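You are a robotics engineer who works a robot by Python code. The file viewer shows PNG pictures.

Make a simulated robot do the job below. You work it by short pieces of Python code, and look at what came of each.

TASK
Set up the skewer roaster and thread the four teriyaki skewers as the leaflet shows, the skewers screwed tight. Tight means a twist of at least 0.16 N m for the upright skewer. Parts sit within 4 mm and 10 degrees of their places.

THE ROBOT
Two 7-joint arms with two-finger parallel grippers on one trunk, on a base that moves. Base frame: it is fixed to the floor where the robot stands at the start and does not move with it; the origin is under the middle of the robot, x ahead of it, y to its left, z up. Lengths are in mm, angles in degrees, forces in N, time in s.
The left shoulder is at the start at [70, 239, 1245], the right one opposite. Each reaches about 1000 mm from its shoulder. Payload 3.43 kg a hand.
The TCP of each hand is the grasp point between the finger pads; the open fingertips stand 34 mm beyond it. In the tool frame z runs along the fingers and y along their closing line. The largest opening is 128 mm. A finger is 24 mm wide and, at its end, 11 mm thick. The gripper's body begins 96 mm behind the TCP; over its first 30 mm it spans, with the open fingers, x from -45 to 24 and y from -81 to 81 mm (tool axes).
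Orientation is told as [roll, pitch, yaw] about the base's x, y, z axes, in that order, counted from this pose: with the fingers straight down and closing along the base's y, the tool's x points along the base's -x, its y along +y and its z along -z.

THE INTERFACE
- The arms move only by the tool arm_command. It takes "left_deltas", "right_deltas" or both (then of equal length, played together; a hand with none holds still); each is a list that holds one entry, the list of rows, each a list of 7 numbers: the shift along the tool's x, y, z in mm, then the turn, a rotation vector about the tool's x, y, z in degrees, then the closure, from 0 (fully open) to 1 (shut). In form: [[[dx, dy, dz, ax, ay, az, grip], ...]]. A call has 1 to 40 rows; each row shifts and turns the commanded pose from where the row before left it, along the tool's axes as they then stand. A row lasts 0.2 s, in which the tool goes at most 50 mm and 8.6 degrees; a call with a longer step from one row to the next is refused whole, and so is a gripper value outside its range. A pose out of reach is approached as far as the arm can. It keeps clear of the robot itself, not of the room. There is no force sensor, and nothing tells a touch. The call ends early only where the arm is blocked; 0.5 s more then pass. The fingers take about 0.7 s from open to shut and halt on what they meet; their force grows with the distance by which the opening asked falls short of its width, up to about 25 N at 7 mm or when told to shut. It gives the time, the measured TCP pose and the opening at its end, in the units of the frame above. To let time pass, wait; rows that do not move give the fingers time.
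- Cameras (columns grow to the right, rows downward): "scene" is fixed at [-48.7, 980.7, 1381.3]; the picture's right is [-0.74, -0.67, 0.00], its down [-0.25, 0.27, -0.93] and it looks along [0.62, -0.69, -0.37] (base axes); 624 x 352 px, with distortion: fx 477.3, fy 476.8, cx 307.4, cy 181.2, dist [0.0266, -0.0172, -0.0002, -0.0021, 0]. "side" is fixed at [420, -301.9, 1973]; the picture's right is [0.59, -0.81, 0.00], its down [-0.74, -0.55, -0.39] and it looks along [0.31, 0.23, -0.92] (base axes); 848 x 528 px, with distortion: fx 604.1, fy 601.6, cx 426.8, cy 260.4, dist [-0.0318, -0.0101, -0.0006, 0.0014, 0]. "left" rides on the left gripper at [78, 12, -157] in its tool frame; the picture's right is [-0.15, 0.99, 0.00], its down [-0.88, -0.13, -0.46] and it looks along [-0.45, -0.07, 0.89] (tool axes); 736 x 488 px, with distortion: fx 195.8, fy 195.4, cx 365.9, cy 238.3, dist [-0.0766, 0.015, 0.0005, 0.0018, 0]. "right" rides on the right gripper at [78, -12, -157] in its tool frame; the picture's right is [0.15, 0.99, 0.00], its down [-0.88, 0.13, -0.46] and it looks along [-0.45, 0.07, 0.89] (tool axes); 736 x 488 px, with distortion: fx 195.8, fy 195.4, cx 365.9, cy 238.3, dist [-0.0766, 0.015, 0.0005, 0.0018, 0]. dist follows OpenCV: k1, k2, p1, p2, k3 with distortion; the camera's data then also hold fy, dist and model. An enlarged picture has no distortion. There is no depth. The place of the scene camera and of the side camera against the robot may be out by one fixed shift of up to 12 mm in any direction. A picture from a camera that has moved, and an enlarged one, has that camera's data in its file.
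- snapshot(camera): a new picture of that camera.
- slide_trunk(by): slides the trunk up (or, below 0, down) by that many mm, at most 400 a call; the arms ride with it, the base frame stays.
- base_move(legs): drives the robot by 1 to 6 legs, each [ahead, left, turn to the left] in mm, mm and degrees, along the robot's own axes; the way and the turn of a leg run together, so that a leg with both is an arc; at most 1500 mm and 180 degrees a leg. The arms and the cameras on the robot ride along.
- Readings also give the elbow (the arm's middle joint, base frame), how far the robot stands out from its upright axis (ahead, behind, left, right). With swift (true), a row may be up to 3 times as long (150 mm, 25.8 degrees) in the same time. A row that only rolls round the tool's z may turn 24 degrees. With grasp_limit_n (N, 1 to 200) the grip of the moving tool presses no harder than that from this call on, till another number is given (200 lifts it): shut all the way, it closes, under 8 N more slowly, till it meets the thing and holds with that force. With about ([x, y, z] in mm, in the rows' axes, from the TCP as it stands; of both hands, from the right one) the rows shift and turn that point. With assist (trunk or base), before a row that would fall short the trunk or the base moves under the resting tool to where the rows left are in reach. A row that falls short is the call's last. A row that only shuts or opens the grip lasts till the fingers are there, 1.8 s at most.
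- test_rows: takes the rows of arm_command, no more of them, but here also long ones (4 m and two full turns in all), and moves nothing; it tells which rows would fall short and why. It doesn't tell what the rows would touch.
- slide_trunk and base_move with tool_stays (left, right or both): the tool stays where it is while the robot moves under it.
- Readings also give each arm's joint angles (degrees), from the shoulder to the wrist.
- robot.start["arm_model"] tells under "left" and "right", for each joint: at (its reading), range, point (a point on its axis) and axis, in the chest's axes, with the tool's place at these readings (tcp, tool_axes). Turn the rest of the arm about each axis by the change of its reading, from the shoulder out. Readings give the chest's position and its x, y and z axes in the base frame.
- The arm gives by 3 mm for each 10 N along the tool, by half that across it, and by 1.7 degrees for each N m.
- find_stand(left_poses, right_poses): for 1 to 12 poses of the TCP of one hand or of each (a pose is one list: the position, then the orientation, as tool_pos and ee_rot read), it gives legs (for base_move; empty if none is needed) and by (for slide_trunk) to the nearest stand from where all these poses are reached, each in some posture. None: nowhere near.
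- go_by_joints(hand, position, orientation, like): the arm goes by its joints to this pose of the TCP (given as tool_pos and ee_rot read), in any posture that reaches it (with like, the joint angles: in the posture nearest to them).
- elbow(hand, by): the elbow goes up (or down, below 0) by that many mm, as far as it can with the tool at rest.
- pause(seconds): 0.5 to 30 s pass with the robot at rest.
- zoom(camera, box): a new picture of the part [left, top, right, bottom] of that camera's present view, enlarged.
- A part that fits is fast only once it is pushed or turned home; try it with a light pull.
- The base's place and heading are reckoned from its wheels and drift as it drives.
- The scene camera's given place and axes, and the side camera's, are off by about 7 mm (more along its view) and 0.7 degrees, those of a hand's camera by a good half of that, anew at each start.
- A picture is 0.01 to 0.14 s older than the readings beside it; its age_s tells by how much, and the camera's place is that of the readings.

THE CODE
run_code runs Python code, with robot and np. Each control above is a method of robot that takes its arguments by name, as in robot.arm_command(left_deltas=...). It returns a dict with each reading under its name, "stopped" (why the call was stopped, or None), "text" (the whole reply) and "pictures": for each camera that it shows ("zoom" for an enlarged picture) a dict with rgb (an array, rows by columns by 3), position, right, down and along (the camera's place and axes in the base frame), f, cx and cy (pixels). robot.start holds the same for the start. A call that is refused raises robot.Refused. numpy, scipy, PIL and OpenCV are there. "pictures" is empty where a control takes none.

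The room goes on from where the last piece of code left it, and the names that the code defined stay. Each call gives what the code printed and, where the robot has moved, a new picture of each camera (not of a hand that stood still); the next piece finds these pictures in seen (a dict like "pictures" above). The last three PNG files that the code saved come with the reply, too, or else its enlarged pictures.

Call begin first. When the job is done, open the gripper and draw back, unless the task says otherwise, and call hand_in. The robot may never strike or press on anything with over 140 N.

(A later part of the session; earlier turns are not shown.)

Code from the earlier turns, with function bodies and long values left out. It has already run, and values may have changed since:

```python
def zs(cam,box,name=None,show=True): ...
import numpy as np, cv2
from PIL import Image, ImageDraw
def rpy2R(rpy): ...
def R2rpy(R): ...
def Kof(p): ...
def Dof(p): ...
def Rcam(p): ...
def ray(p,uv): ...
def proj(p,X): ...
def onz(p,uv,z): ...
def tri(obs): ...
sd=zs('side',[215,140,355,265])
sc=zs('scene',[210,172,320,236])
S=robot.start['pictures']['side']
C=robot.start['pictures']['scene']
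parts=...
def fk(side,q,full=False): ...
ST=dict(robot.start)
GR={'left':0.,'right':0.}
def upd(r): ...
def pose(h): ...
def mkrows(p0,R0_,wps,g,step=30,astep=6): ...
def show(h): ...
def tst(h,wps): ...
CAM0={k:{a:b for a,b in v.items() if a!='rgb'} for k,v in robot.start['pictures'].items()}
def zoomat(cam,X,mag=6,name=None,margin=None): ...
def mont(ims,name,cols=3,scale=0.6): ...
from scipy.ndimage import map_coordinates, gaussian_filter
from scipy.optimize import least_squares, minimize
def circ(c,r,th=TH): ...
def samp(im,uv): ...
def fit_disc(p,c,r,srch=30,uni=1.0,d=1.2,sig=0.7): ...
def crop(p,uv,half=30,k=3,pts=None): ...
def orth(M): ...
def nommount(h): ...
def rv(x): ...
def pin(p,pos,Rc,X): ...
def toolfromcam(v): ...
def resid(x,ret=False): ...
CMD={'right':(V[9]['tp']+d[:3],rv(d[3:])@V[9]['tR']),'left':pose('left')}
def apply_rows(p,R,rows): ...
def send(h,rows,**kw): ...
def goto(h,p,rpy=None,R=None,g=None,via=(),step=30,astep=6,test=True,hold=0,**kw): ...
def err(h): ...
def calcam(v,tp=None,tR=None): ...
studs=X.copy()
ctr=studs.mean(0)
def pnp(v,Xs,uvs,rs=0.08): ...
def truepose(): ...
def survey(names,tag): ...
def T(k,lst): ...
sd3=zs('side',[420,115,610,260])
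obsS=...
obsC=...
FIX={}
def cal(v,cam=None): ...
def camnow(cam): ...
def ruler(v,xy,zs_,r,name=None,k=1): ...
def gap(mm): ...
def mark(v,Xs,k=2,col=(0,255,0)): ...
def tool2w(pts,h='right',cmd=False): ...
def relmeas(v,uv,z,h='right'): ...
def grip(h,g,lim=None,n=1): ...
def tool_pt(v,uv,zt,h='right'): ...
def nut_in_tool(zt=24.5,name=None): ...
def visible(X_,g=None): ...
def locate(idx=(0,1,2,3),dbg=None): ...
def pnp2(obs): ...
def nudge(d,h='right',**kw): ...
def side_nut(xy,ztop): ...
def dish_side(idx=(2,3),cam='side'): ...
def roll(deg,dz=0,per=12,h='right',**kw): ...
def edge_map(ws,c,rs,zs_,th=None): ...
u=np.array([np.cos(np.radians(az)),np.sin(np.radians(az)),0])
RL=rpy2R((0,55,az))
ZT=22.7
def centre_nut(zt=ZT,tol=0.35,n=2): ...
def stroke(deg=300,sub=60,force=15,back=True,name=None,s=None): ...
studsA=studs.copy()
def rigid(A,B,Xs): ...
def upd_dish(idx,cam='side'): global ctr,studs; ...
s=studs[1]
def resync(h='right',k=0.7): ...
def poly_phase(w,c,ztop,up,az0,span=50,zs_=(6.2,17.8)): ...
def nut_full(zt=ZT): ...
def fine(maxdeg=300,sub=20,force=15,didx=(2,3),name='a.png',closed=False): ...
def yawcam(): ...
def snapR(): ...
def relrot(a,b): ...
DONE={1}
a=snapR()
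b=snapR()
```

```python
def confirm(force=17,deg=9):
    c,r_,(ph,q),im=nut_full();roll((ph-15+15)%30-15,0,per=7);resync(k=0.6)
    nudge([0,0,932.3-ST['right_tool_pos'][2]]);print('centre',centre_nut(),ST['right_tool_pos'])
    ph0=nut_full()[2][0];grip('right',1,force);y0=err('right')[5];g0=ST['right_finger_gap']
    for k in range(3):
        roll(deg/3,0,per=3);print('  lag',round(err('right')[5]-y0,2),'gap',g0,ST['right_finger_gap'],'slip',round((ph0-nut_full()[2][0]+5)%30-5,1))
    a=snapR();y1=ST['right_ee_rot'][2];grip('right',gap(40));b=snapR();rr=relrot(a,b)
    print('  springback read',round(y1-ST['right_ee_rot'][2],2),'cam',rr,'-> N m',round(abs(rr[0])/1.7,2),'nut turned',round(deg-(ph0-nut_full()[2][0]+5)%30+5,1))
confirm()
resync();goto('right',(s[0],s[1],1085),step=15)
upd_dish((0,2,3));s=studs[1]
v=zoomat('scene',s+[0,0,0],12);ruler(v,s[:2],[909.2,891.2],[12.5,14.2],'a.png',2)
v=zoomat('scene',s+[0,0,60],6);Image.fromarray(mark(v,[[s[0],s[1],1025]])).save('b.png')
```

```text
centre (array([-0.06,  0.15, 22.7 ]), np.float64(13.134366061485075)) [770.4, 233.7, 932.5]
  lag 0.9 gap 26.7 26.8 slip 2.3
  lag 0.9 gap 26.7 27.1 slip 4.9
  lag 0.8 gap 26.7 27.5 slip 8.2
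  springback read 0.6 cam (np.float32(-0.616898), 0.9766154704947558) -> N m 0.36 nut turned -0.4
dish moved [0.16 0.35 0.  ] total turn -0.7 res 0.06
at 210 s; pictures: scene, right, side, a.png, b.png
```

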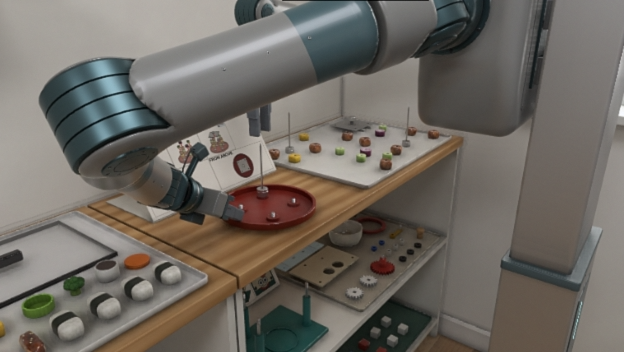

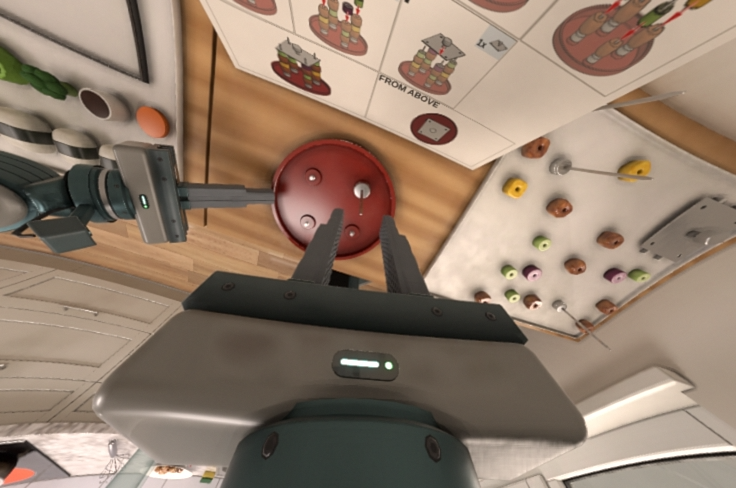

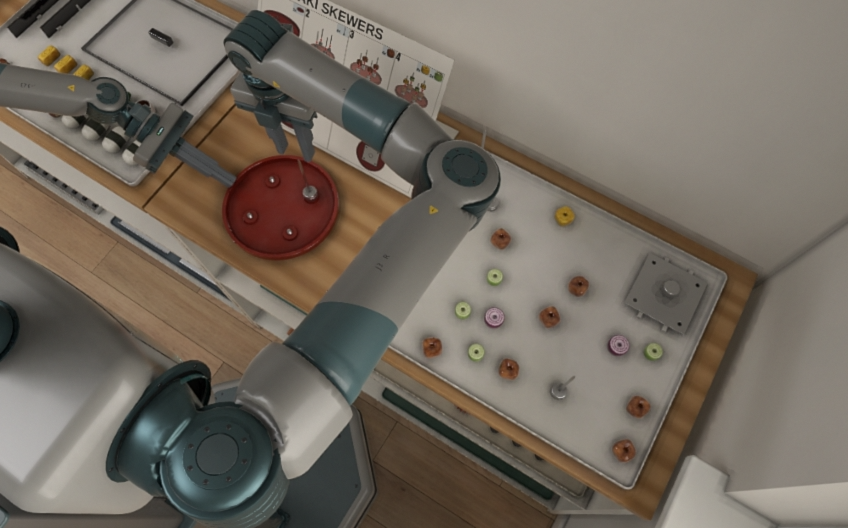

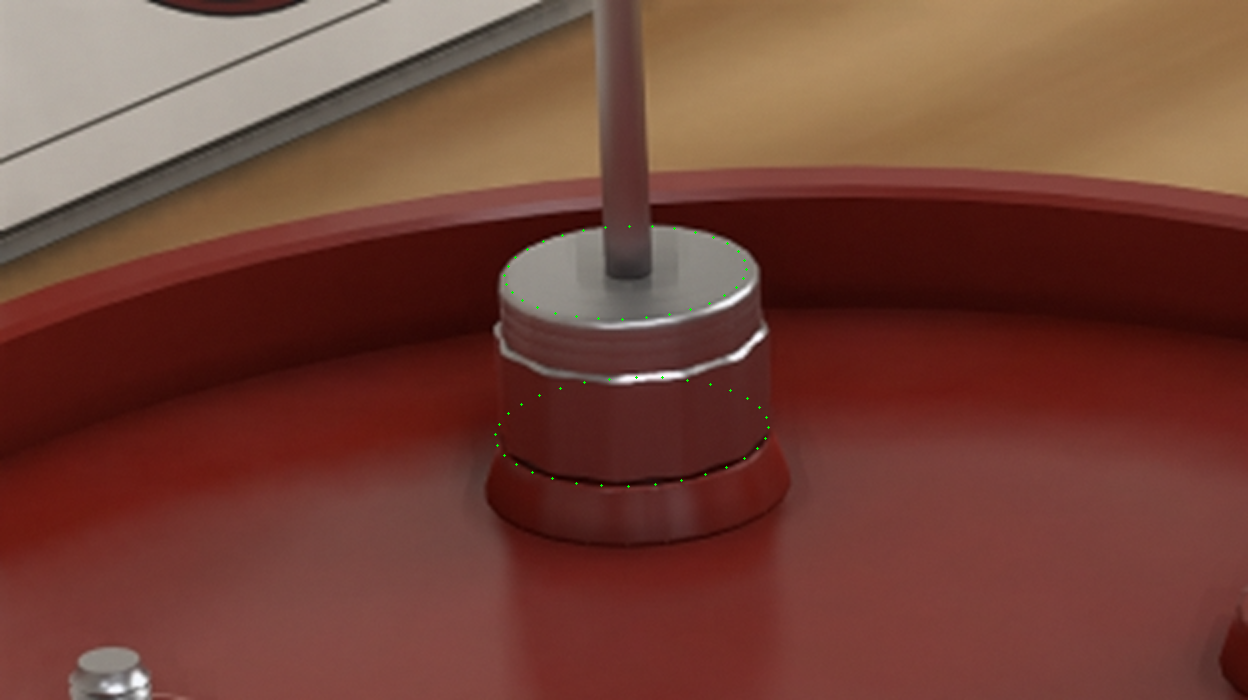

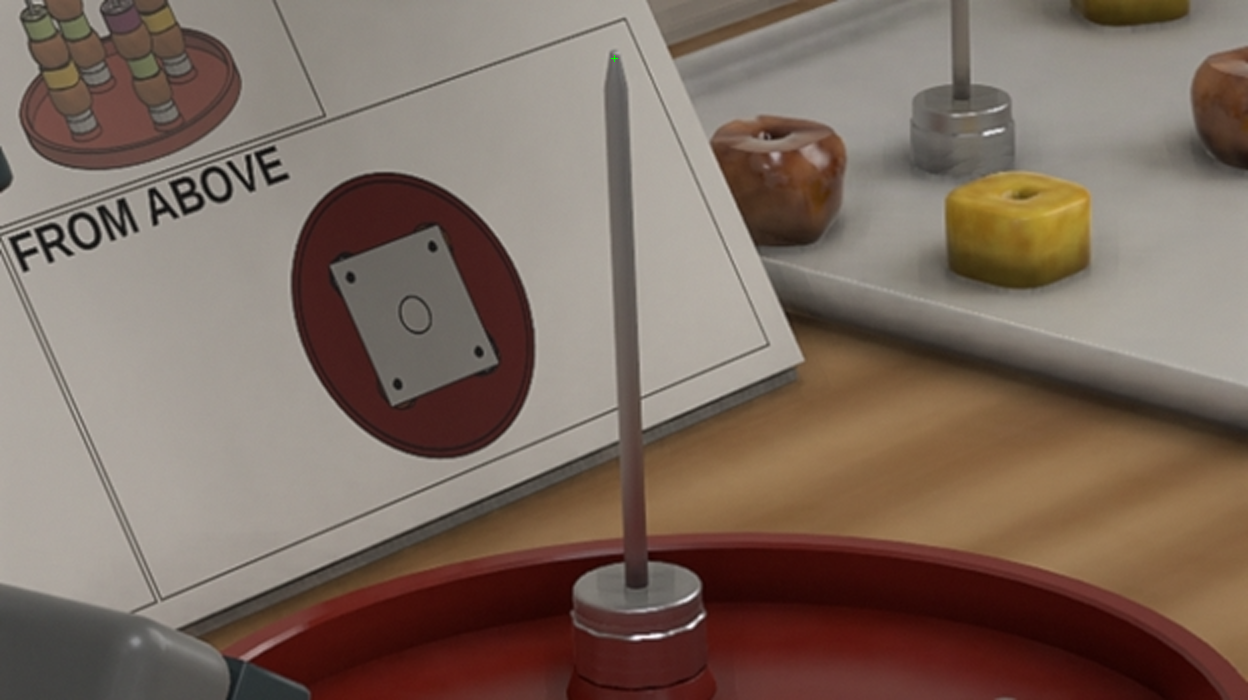

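```python
def left_up(dz=12):
    resync('left',0.0);goto('left',CMD['left'][0]+[0,0,dz+2],step=5,test=False);resync('left',0.8);print('left',ST['left_tool_pos'])
left_up()
Sw=cal(S,'side');Cw=cal(C,'scene')
print('leaf TR',tri([(Sw,(453,58)),(Cw,(234,74))]),'BR',tri([(Sw,(411,196)),(Cw,(276,170))]))
w=cal(sd3,'side');print('back edge',onz(w,(400,120),880),onz(w,(848,347),880),onz(Sw,(757,275),880))
ZZ={'sk':901,'c':907,'p':901,'l':902,'o':903}
PP={}
for k,v in parts.items():
    z=925 if k=='plate' else ZZ[k.rstrip('0123456789')];PP[k]=onz(Sw,v[:2],z);print(k,PP[k])
HOLD=False
resync()
goto('right',(850,-50,1085),(0,0,-60),via=[((760,120,1085),rpy2R((0,0,-110)))],step=25,astep=8)
goto('right',(967.1,-73.2,1075),(0,0,15),step=20,astep=8);show('right');print(err('right'))
v=zoomat('right',[967.1,-73.2,960]);ruler(v,(967.1,-73.2),[901,1017.5],[12.9,1.5],'a.png');
```

```text
left [687.8, 398.7, 939.6]
leaf TR (array([1036.52,   80.68, 1144.38]), [1.82, 1.82]) BR (array([888.61,  69.39, 883.17]), [2.08, 2.08])
back edge [1106.6   -27.31  880.  ] [1126.23 -312.28  880.  ] [1142.86 -578.22  880.  ]
sk1 [1025.75   -6.15  901.  ]
sk2 [965.77 -74.69 901.  ]
sk3 [742.32 -63.71 901.  ]
sk4 [ 720.11 -375.79  901.  ]
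c1 [962.79  -1.56 907.  ]
c2 [ 906.57 -133.38  907.  ]
c3 [ 909.68 -304.93  907.  ]
c4 [ 827.45 -291.22  907.  ]
c5 [ 654.13 -149.29  907.  ]
c6 [ 700.64 -283.2   907.  ]
c7 [ 774.9  -503.03  907.  ]
c8 [ 694.61 -517.3   907.  ]
p1 [896.68 -20.75 901.  ]
p2 [1027.36 -206.83  901.  ]
l1 [ 837.11 -165.4   902.  ]
l2 [ 745.89 -154.37  902.  ]
l3 [ 694.71 -219.61  902.  ]
l4 [ 880.99 -481.08  902.  ]
o1 [ 767.49 -208.42  903.  ]
o2 [ 854.27 -421.46  903.  ]
plate [ 995.03 -446.28  925.  ]
right [966.9, -73.1, 1074.6] [0.0, 0.4, 15.0] gap 40.3 q [83.7, 34.3, -84.3, 80.4, -95.3, 91.3, -145.0] elb [723.5, -309.1, 1311.9] chest [254.0, 110.3, 1346.2] t 217.5
[-0.2   0.1  -0.4  -0.1   0.39 -0.  ]
at 218 s; pictures: scene, right, left, side, a.png
```

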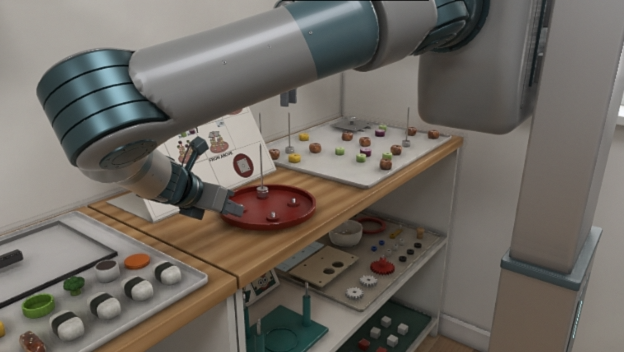

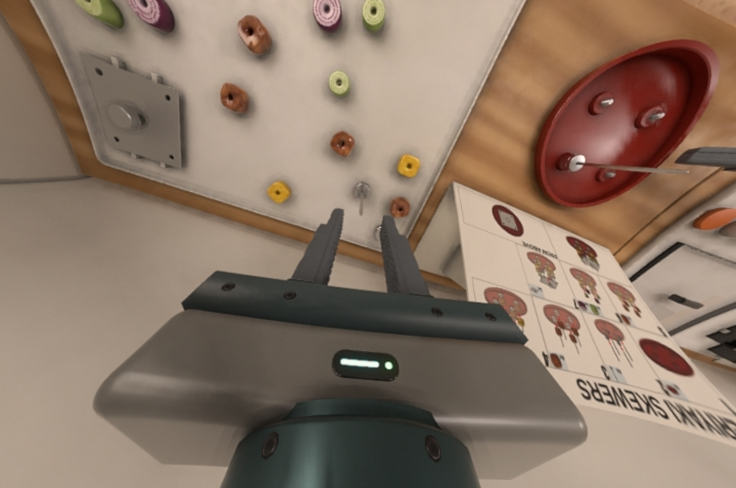

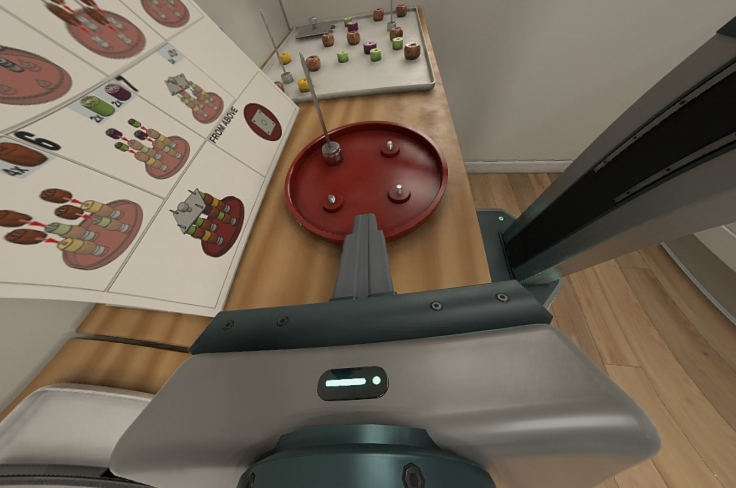

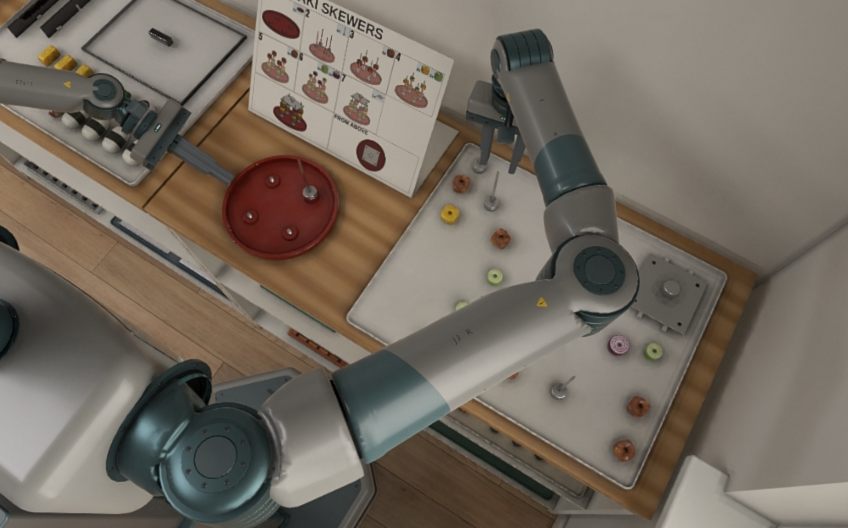

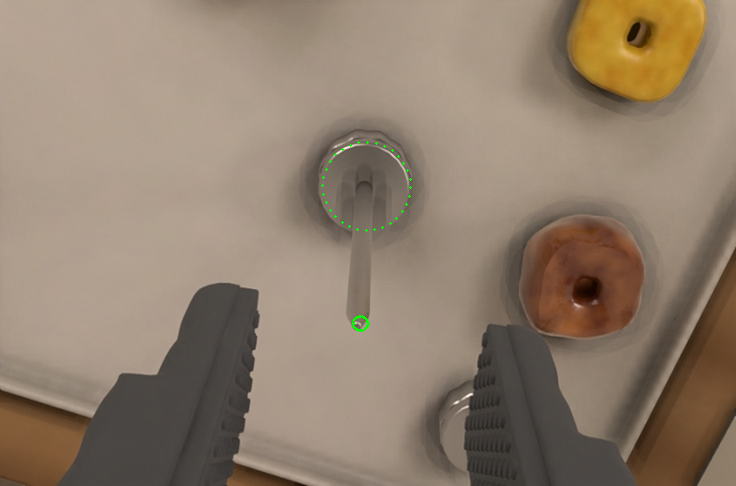

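```python
def settle_z(z,tol=0.6,n=3):
    """bring the hand to height z by the mean of the TCP and camera readings"""
    for i in range(n):
        v=zoomat('right',tool2w([0,0,25]));zz=(v['tp'][2]+toolfromcam(v)[0][2])/2
        if abs(zz-z)<tol: break
        nudge([0,0,(z-zz)*0.85])
    return zz
def pick_skewer(xy):
    global HOLD
    resync();goto('right',(*xy,945),step=12,g=gap(40));resync(k=0.5)
    zt=ST['right_tool_pos'][2]-901;c,r_,(ph,q),im=nut_full(zt);print('pre',c,r_,ph,q)
    if np.hypot(*c[:2])>4 or abs(r_-13)>0.5: raise RuntimeError('nut not found')
    p=CMD['right'][0]+CMD['right'][1]@[c[0],c[1],0];p[2]=925
    goto('right',p,R=CMD['right'][1]@rv([0,0,(ph-15+15)%30-15]),step=5,test=False)
    print('z',settle_z(923.9));print('centre',centre_nut(n=3),nut_full()[2])
    grip('right',1,15);HOLD=True;print('gap',ST['right_finger_gap'],ST['right_tool_pos'],nut_full()[:3]);resync(k=0.5)
    p=CMD['right'][0].copy();goto('right',(p[0],p[1],1085),via=[((p[0],p[1],940),None)],step=15);print('lifted',ST['right_finger_gap'],nut_in_tool(ZT,'a.png')[:3])
pick_skewer((967.3,-73.8));show('right')
```

```text
pre [ 0.84 -1.16 45.2 ] 13.059420099644209 10.065999780537638 0.37239172881870874
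z 923.7666337671766
centre (array([-0.13, -0.32, 22.7 ]), np.float64(12.945710337068414)) (np.float64(15.348553848220835), np.float64(0.41225481440798895))
gap 26.8 [967.1, -74.3, 924.9] (array([ 0.2 , -0.41, 22.7 ]), np.float64(12.916153122978004), (np.float64(15.433506714501965), np.float64(0.40487448968032963)))
lifted 26.8 (array([ 0.22, -0.33, 22.7 ]), np.float64(12.914002667192651), np.float64(6.49652099609375))
right [967.7, -72.1, 1084.9] [0.0, 0.1, 19.7] gap 26.8 q [84.5, 34.5, -84.0, 80.7, -94.9, 91.9, -149.6] elb [721.0, -309.0, 1314.1] chest [253.8, 110.2, 1346.2] t 227.3
at 227 s; pictures: scene, right, side, a.png
```

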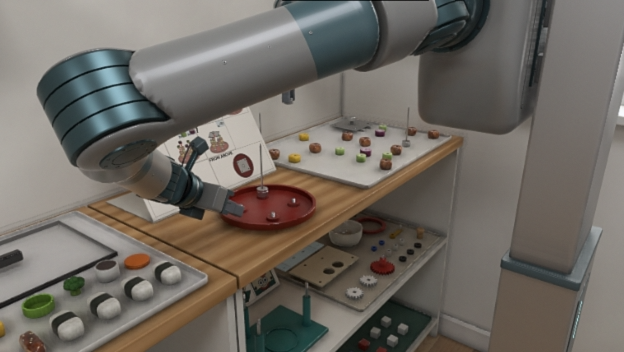

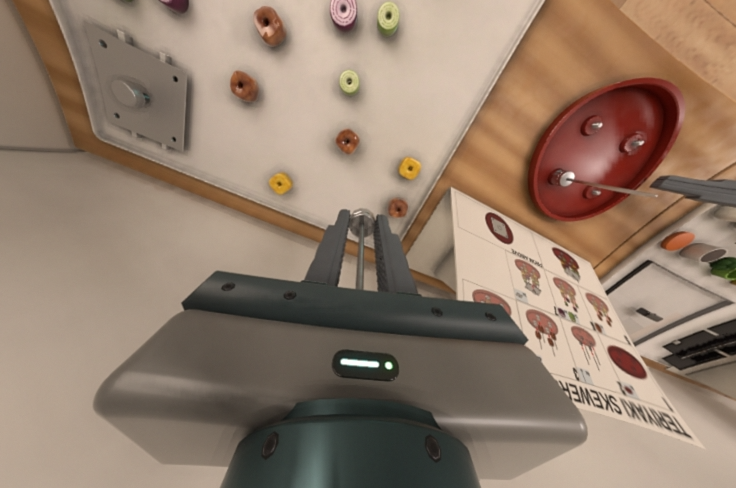

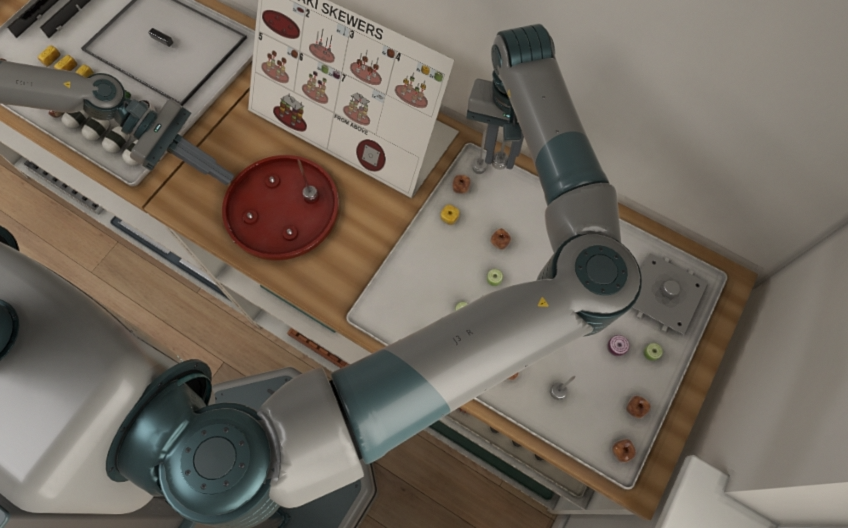

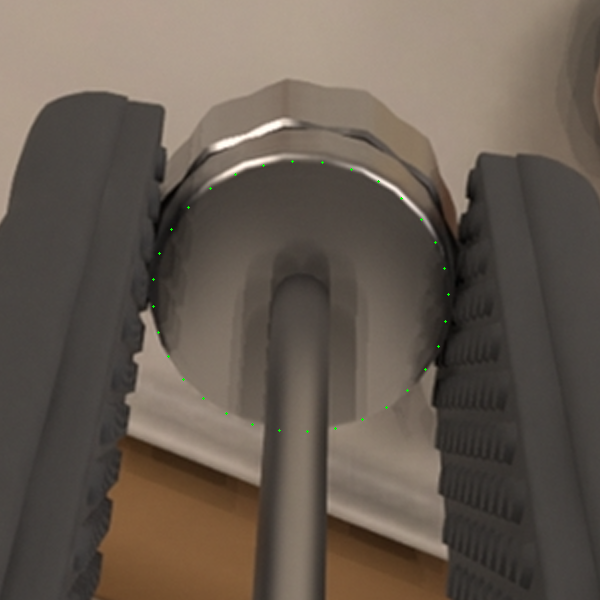

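```python
def locate(idx=(0,1,2,3),dbg=None,skip=None):
    obs=[];ims=[]
    for i in idx:
        if i==skip: continue
        X_=studs[i].copy();r0=2.82;kw={}
        if i in DONE: X_[2]=909.0;r0=13;kw=dict(uni=0)
        if not all(visible(q) for q in (circ(X_,r0*0.8)[::16] if i in DONE else [X_])): continue
        v=zoomat('right',X_);w=cal(v);uv,r_,s_,pts=fit_disc(w,X_,r0,srch=12,**kw)
        ims.append(crop(v,uv,90,1.5,pts[::4]))
        if abs(r_-r0)<0.25: obs.append((v,uv,X_))
    if dbg and ims: mont(ims,dbg,4,1)
    if not obs: return None
    return pnp2(obs)
def nut_off(i,c,dbg=None):
    L_=locate(dbg=dbg,skip=i)
    if L_ is None: p,R=pose('right');n=0;e=0
    else: p,R,n,e=L_
    d=p+R@[c[0],c[1],ZT+18]-studs[i];print('  bottom-stud',d,'true-cmd',p-CMD['right'][0],'n',n,round(e,2));return d,p-CMD['right'][0]
def over_stud(i,yaw=75):
    s=studs[i];c=nut_in_tool(ZT)[0]
    goto('right',(s[0],s[1],1085),(0,0,yaw),step=20,astep=8);resync()
    goto('right',(s[0],s[1],947),step=12);resync(k=0.5);show('right')
    for k in range(4):
        d,e=nut_off(i,c,'a.png')
        if np.hypot(*d[:2])<0.5 and d[2]<3.5: break
        nudge([-d[0]*.85,-d[1]*.85,(2.5-d[2])*.85])
    a=zoomat('scene',s+[0,0,5],12);b=zoomat('side',s+[0,0,5],10);mont([mark(a,circ(s+[0,0,d[2]],14.3)[::4],1),mark(b,circ(s+[0,0,d[2]+18],13)[::4],1)],'b.png',2,1)
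    return c,d
upd_dish((0,2,3))
goto('right',(770,130,1085),(0,0,45),via=[((830,-40,1085),rpy2R((0,0,25)))],step=20)
cN,dN=over_stud(0)
```

```text
dish moved [ 0.02 -0.03  0.  ] total turn -0.71 res 0.05
right [749.3, 322.0, 946.1] [-0.1, -0.2, 75.0] gap 26.8 q [74.8, -6.2, -96.5, 81.8, -104.7, 83.0, -161.0] elb [737.4, -20.0, 1230.5] chest [253.9, 111.1, 1345.8] t 237.0
  bottom-stud [-1.34  1.59  3.91] true-cmd [-0.64  1.41 -0.73] n 3 0.88
  bottom-stud [0.02 0.55 2.23] true-cmd [-0.45  1.73 -1.22] n 3 0.92
  bottom-stud [0.03 0.41 2.08] true-cmd [-0.43  2.06 -1.6 ] n 3 0.92
at 238 s; pictures: scene, right, side, a.png, b.png
```

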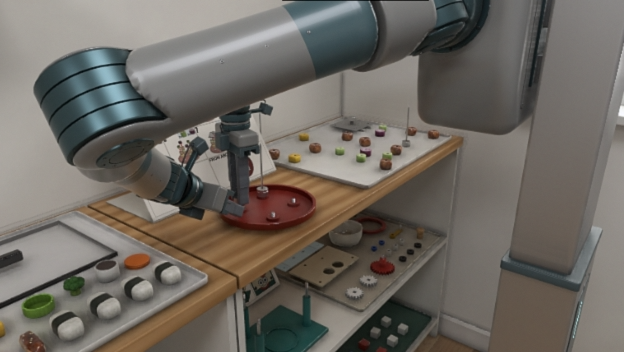

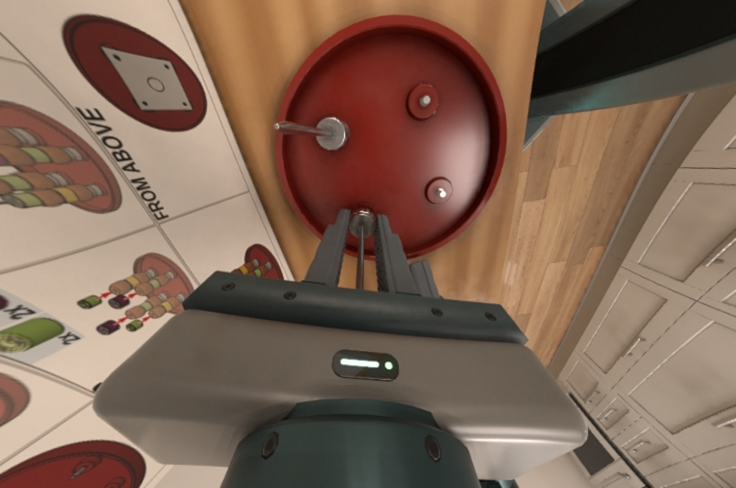

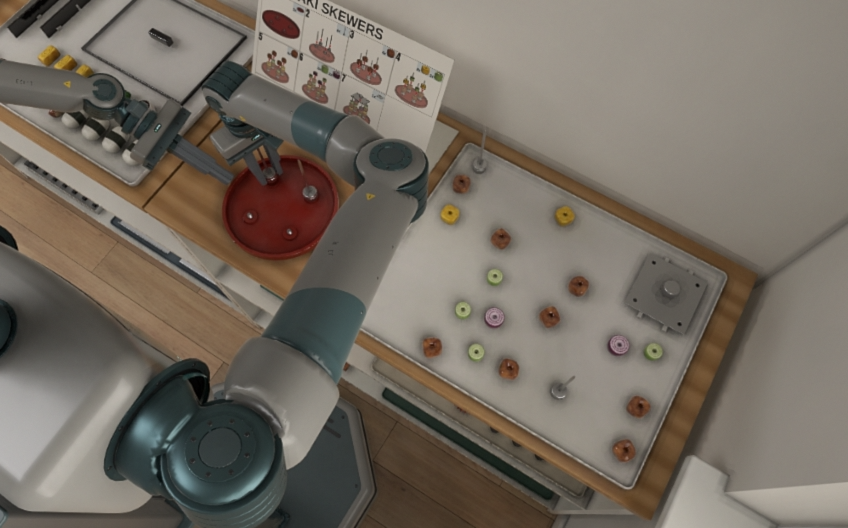

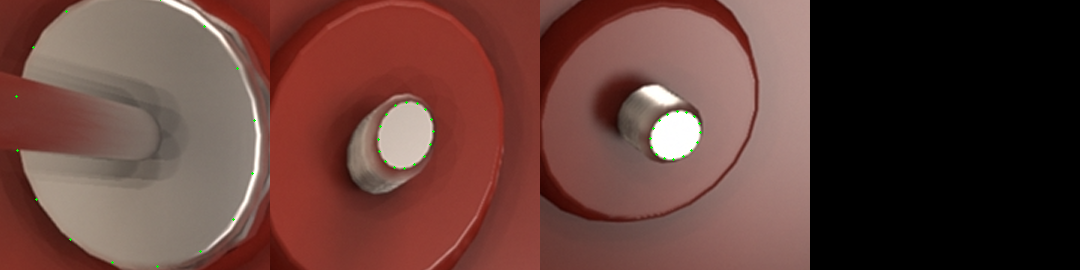

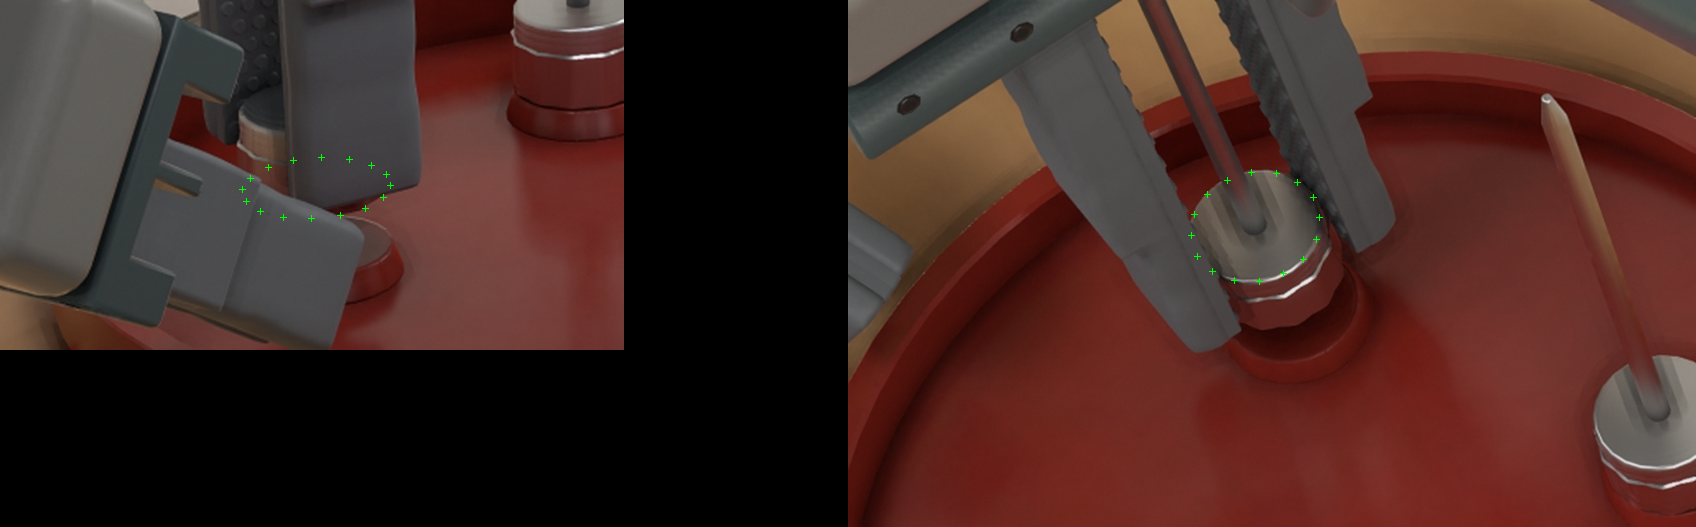

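```python
def seat(i,c,d):
    d,e0=nut_off(i,c);nudge([-d[0]*.5,-d[1]*.5,-(d[2]+3.0)],step=2.5)
    for k in range(7):
        d,e=nut_off(i,c)
        if d[2]>-2 and e[2]-e0[2]>2: raise RuntimeError('caught on the stud top')
        if d[2]<-3.8 and e[2]-e0[2]>1.2: break
        nudge([0,0,-1.0])
    return d
def canroll(deg):
    n=int(np.ceil(abs(deg)/20));t=robot.test_rows(right_deltas=[[[0,0,0,0,0,deg/n,GR['right']]]*n])['text'];return t
dN=seat(0,cN,dN);print(canroll(300))
```

```text
bottom-stud [0.03 0.41 2.09] true-cmd [-0.43  2.06 -1.59] n 3 0.93
  bottom-stud [ 0.05  0.16 -1.65] true-cmd [-0.35  2.06 -0.24] n 3 0.98
  bottom-stud [ 0.08  0.04 -2.93] true-cmd [-0.3   1.94 -0.52] n 3 0.73
  bottom-stud [-0.22 -0.18 -4.19] true-cmd [-0.61  1.74 -0.78] n 3 0.97
  bottom-stud [-0.23 -0.17 -4.18] true-cmd [-0.61  1.75  0.23] n 3 0.98
every row is in reach
at 240 s; pictures: scene, right, side, 587_zoom.png, 588_zoom.png, 589_zoom.png
```

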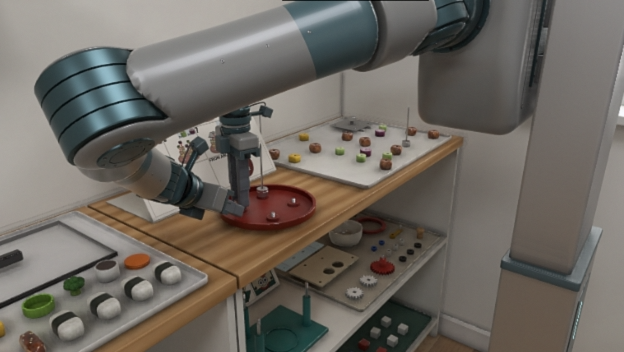

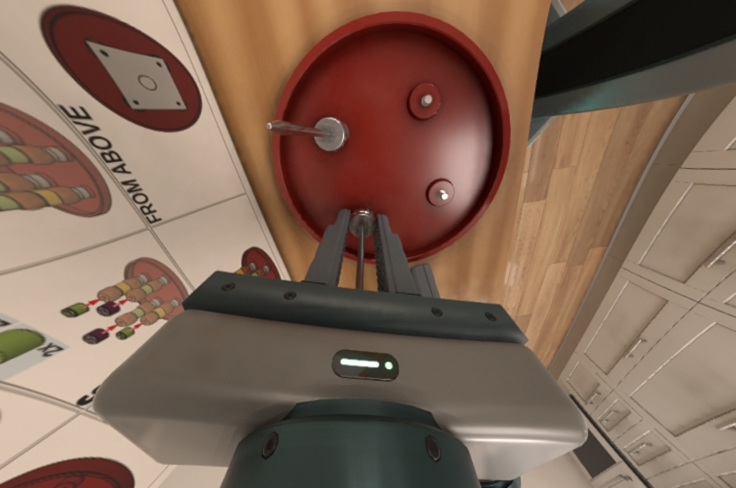

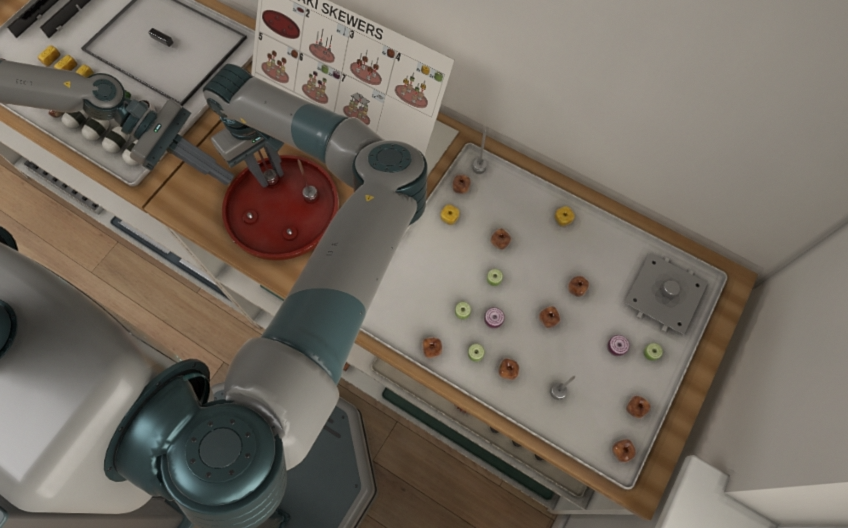

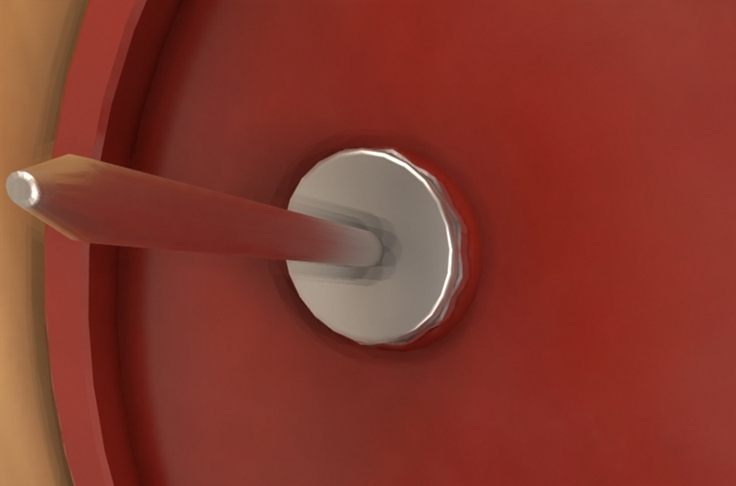

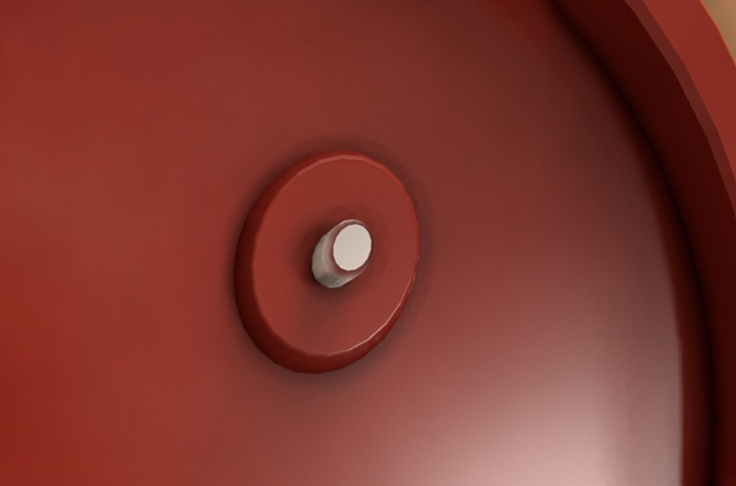

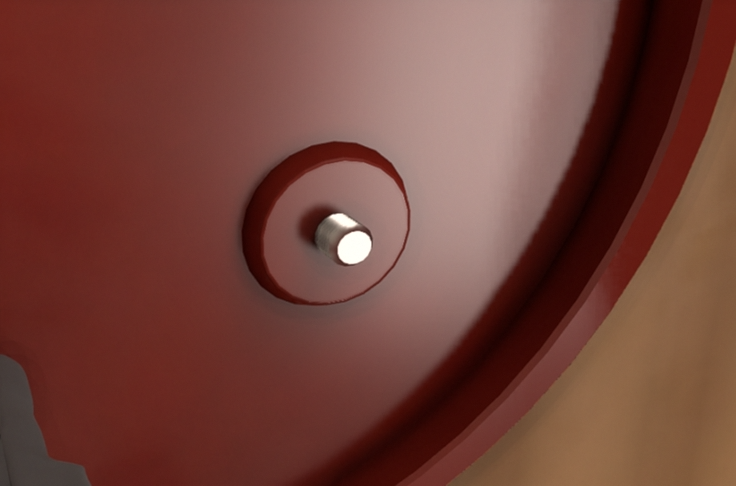

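```python
def first_stroke(i,c,deg=300):
    nudge([0,0,-0.9])
    for k in range(5):
        roll(deg/5,1.25*deg/5/360);d,e=nut_off(i,c);print('   J',ST['right_joint angles'],'elb',ST['right_elbow'])
    return d
dN=first_stroke(0,cN)
print(dish_side((2,3),'scene'))
a=zoomat('scene',studs[0]+[0,0,70],3,'a.png')
```

```text
bottom-stud [-0.11 -0.09 -4.18] true-cmd [0.01 1.8  1.34] n 3 0.94
   J [70.6, -5.9, -91.9, 80.8, -109.2, 87.1, -103.4] elb [725.4, -18.4, 1204.1]
  bottom-stud [-0.05  0.17 -4.2 ] true-cmd [0.21 1.67 1.53] n 2 0.21
   J [65.9, -6.0, -85.7, 80.9, -114.8, 92.5, -45.5] elb [719.2, -18.4, 1174.9]
  bottom-stud [ 0.17  0.08 -4.22] true-cmd [0.2  1.35 1.72] n 1 0.05
   J [60.1, -6.9, -78.0, 80.6, -122.2, 98.9, 11.3] elb [698.1, -15.4, 1142.2]
  bottom-stud [-0.28 -0.05 -4.06] true-cmd [-0.68  1.26  2.08] n 1 0.09
   J [58.5, -7.1, -75.7, 81.1, -124.4, 100.7, 69.9] elb [691.1, -14.1, 1131.4]
  bottom-stud [-0.4  -0.17 -5.35] true-cmd [-0.88  1.42  1.  ] n 2 0.36
   J [58.5, -7.0, -76.0, 80.9, -124.3, 100.3, 130.1] elb [693.5, -13.6, 1130.5]
{2: array([-0.26, -0.01,  0.  ]), 3: array([-0.04, -0.23,  0.  ])}
at 249 s; pictures: scene, right, side, a.png
```

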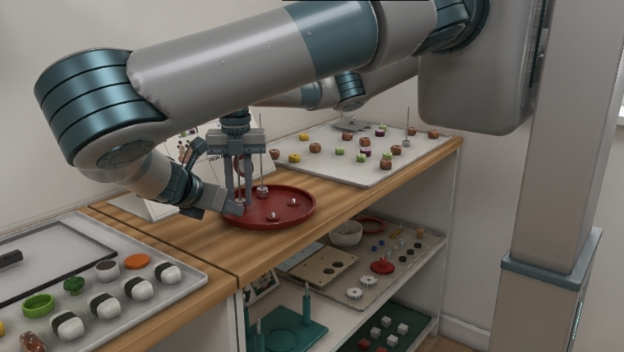

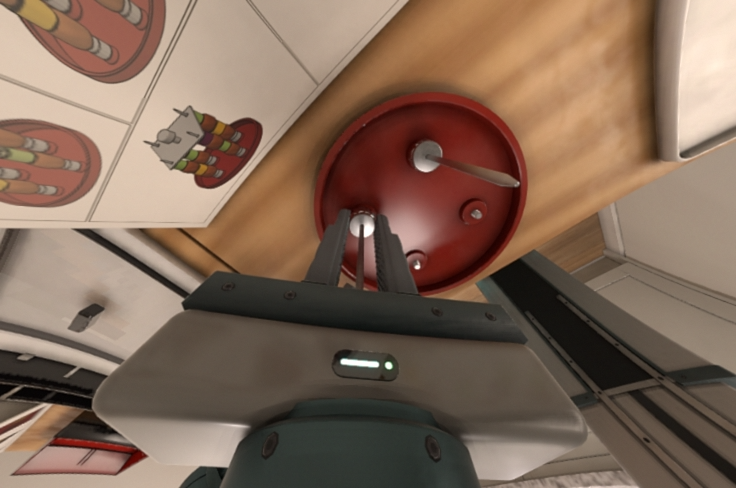

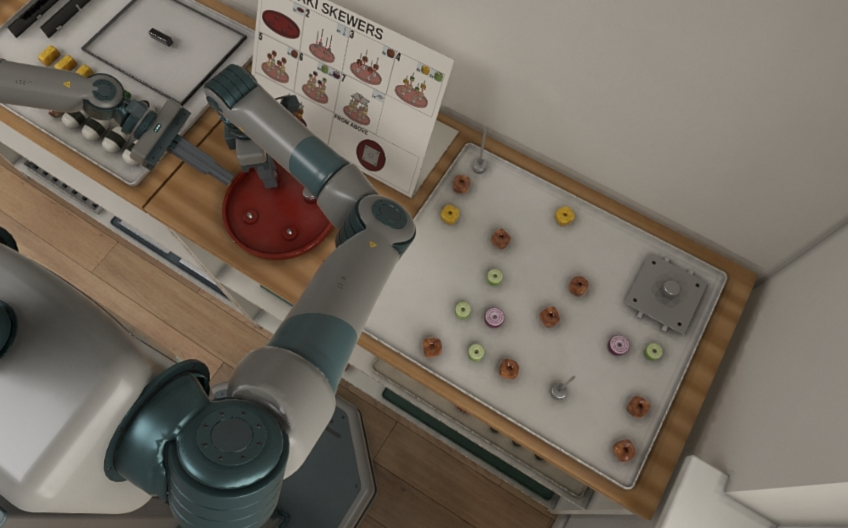

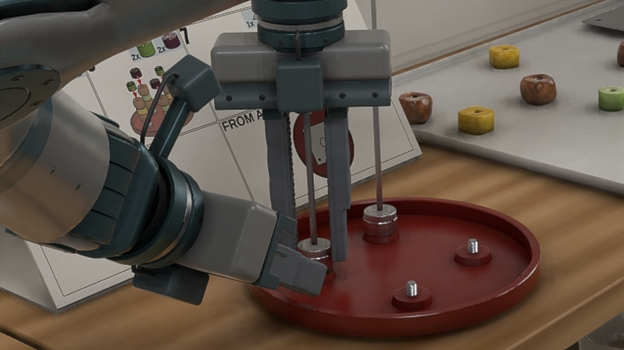

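```python
def left_press():
    tip=ctr*[1,1,0]+u*111.8+[0,0,899];p=tip-RL@[-12,0,34]
    resync('left',0.8);goto('left',p+[0,0,4],R=RL,step=4);resync('left',0.6)
    for k in range(8):
        nudge([0,0,-1.3],'left');e=err('left')
        if e[2]>2.4 and ST['left_tool_pos'][2]<930: break
    print('left',ST['left_tool_pos'],err('left'))
def release_back(deg):
    grip('right',gap(40));roll(-deg,0,per=20);resync(k=0.7)
def coarse(turned,deg=300,didx=(2,3)):
    z=932.6+max(0,5-turned*1.25/360);zz=settle_z(z,0.6,2);c,r_=centre_nut();resync(k=0.5)
    grip('right',1,15);g0=ST['right_finger_gap'];ph0=nut_full()[2][0];out=[]
    for k in range(3):
        roll(deg/3,1.25*deg/3/360);cc,r_,(ph,q),im=nut_full();out.append((ST['right_finger_gap'],round((ph0-ph+5)%30-5,1),ST['right_tool_pos'][2],round(err('right')[2],1)))
    print('stroke at',turned,'z',round(zz,1),'c',c[:2],'g0',g0,'ph0',round(ph0,1),out)
    release_back(deg);return turned+deg
nudge([0,0,1.2]);release_back(300);turned=300
left_press()
for k in range(3):
    turned=coarse(turned)
upd_dish((2,3))
a=zoomat('side',studs[0]+[0,0,10],10,'a.png')
```

```text
left [687.6, 397.0, 929.2] [ 0.28  0.39  2.55 -0.37 -0.01 -0.1 ]
stroke at 300 z 936.6 c [0.25 0.21] g0 26.8 ph0 14.8 [(26.8, np.float64(-0.0), 936.8, np.float64(0.5)), (26.8, np.float64(0.2), 935.4, np.float64(-0.5)), (26.8, np.float64(-0.8), 935.2, np.float64(-0.4))]
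stroke at 600 z 936.6 c [-0.04  0.68] g0 27.1 ph0 14.4 [(27.1, np.float64(-0.4), 934.9, np.float64(1.0)), (27.1, np.float64(-0.3), 934.4, np.float64(0.8)), (27.1, np.float64(-1.3), 932.1, np.float64(-1.1))]
stroke at 900 z 933.9 c [-0.34 -0.51] g0 26.9 ph0 14.3 [(26.9, np.float64(-0.1), 932.9, np.float64(-0.4)), (26.9, np.float64(-0.1), 931.8, np.float64(-1.1)), (26.9, np.float64(-0.5), 931.6, np.float64(-1.0))]
dish moved [-0.09 -0.45  0.  ] total turn -1.11 res 0.15
at 299 s; pictures: scene, right, left, side, a.png
```

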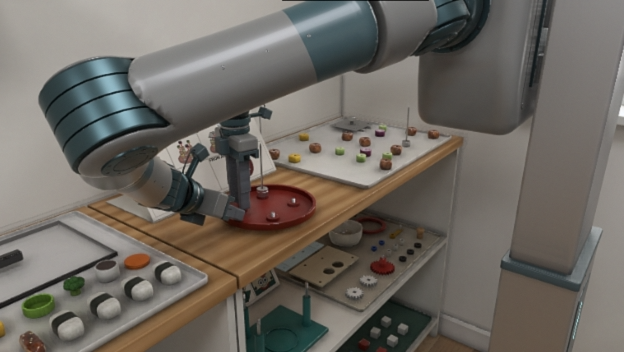

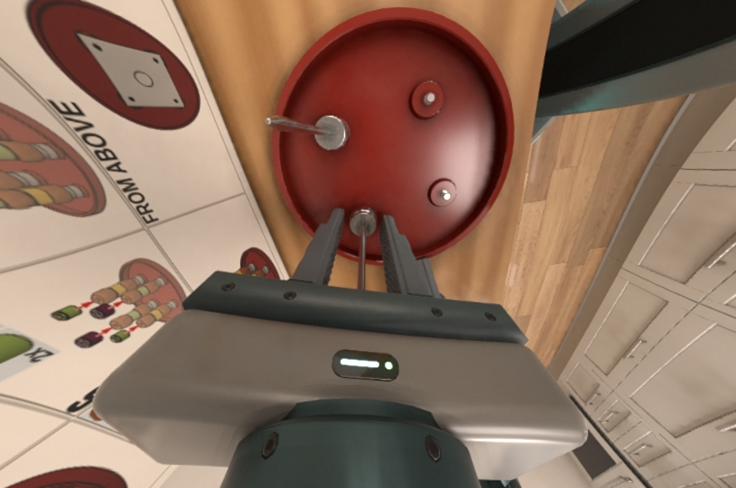

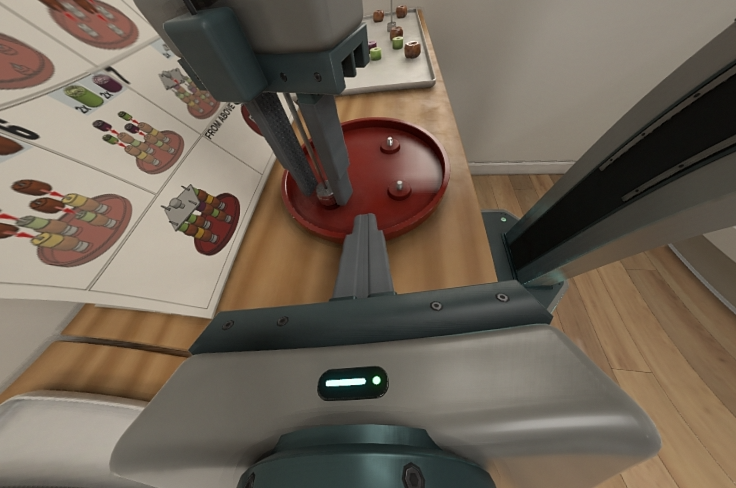

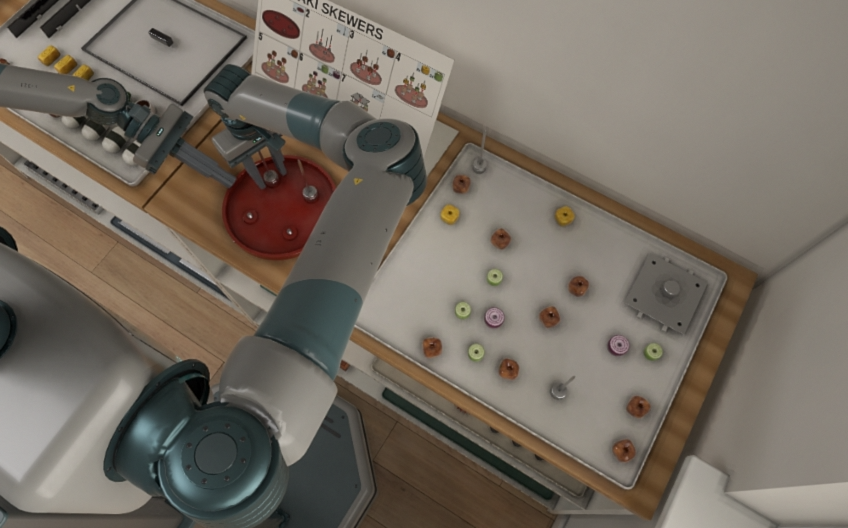

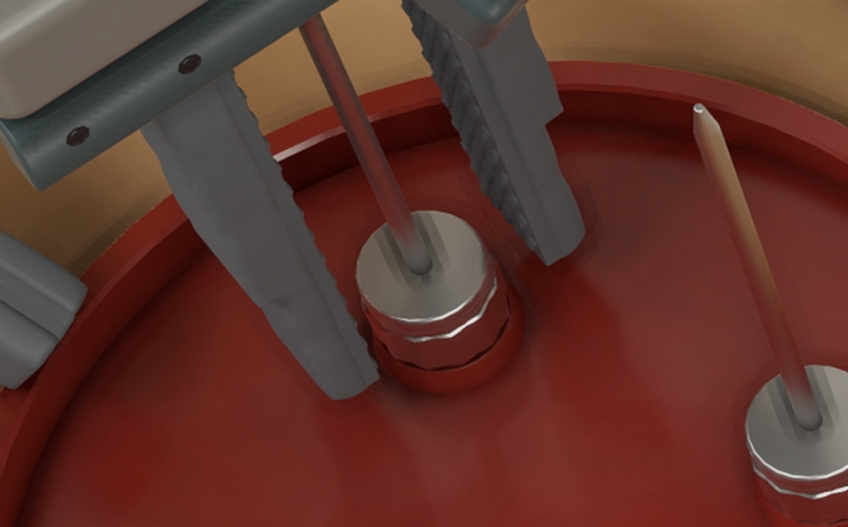

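```python
def fine(turned,maxdeg=300,sub=20,force=15,didx=(2,3),cam='scene',name='a.png'):
    zz=settle_z(933.2+max(0,5-turned*1.25/360),0.6,2);print('z',zz,'centre',centre_nut());resync(k=0.5);grip('right',1,force)
    c,r_,(ph0,q),im=nut_full();ims=[im];g0=ST['right_finger_gap'];d0=dish_side(didx,cam);print('start',g0,ph0,q,err('right'));tot=0;done=False
    while tot<maxdeg:
        roll(sub,1.0*sub/360,per=7);tot+=sub
        c,r_,(ph,q),im=nut_full();ims.append(im);d=dish_side(didx,cam);dm=max([np.linalg.norm(d[i]-d0[i]) for i in didx]+[0])
        slip=(ph0-ph+5)%30-5
        print(tot,'z',ST['right_tool_pos'][2],'lag',round(err('right')[5],1),'gap',ST['right_finger_gap'],'slip',round(slip,1),round(q,2),'dish',round(dm,2))
        if (slip>4 and q>0.25) or dm>4 or abs(ST['right_finger_gap']-g0)>0.45: done=True;break
    if name: mont(ims[-6:],name,3,0.8)
    if done:
        a=snapR();y1=ST['right_ee_rot'][2];grip('right',gap(40));b=snapR();print('  springback read',round(y1-ST['right_ee_rot'][2],2),'cam',relrot(a,b))
    else: release_back(tot)
    return turned+tot,done
turned,done=fine(turned)
```

```text
z 933.8764425799491 centre (array([-0.2 , -0.67, 22.7 ]), np.float64(12.978755205223113))
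start 26.9 14.408353486244412 0.6988114704009026 [-0.81  0.8   0.12 -0.11  0.02 -0.05]
20 z 933.3 lag 0.1 gap 26.9 slip -0.2 0.68 dish 0.02
40 z 933.2 lag 0.1 gap 26.9 slip 0.2 0.62 dish 0.01
60 z 933.2 lag 0.3 gap 26.9 slip 0.2 0.5 dish 0.04
80 z 933.1 lag 0.2 gap 26.9 slip -0.8 0.51 dish 0.01
100 z 933.0 lag 0.2 gap 26.9 slip -0.4 0.51 dish 0.03
120 z 932.9 lag 0.3 gap 26.9 slip -0.3 0.49 dish 0.11
140 z 932.9 lag 0.1 gap 26.9 slip -0.5 0.65 dish 0.05
160 z 932.8 lag 0.1 gap 26.9 slip 0.9 0.23 dish 0.15
180 z 932.9 lag 0.0 gap 26.9 slip -1.1 0.54 dish 0.14
200 z 932.8 lag 0.0 gap 26.9 slip -0.2 0.88 dish 0.16
220 z 932.8 lag 0.2 gap 26.9 slip 1.2 0.6 dish 0.09
240 z 932.9 lag 0.4 gap 27.7 slip 10.7 0.87 dish 0.13
Traceback (most recent call last):
  File "code48", line 16, in <module>
    turned,done=fine(turned)
                ~~~~^^^^^^^^
  File "code48", line 13, in fine
    a=snapR();y1=ST['right_ee_rot'][2];grip('right',gap(40));b=snapR();print('  springback read',round(y1-ST['right_ee_rot'][2],2),'cam',relrot(a,b))
                                                                                                                                         ~~~~~~^^^^^
  File "code40", line 17, in relrot
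    cc,W=cv2.findTransformECC(A*ma,B*mb,W,cv2.MOTION_EUCLIDEAN,(3,200,1e-7),ma&mb,5)
         ~~~~~~~~~~~~~~~~~~~~^^^^^^^^^^^^^^^^^^^^^^^^^^^^^^^^^^^^^^^^^^^^^^^^^^^^^^^
cv2.error: OpenCV(4.12.0) /io/opencv/modules/video/src/ecc.cpp:589: error: (-7:Iterations do not converge) The algorithm stopped before its convergence. The correlation is going to be minimized. Images may be uncorrelated or non-overlapped in function 'findTransformECC'
at 316 s; pictures: scene, right, side, a.png
```

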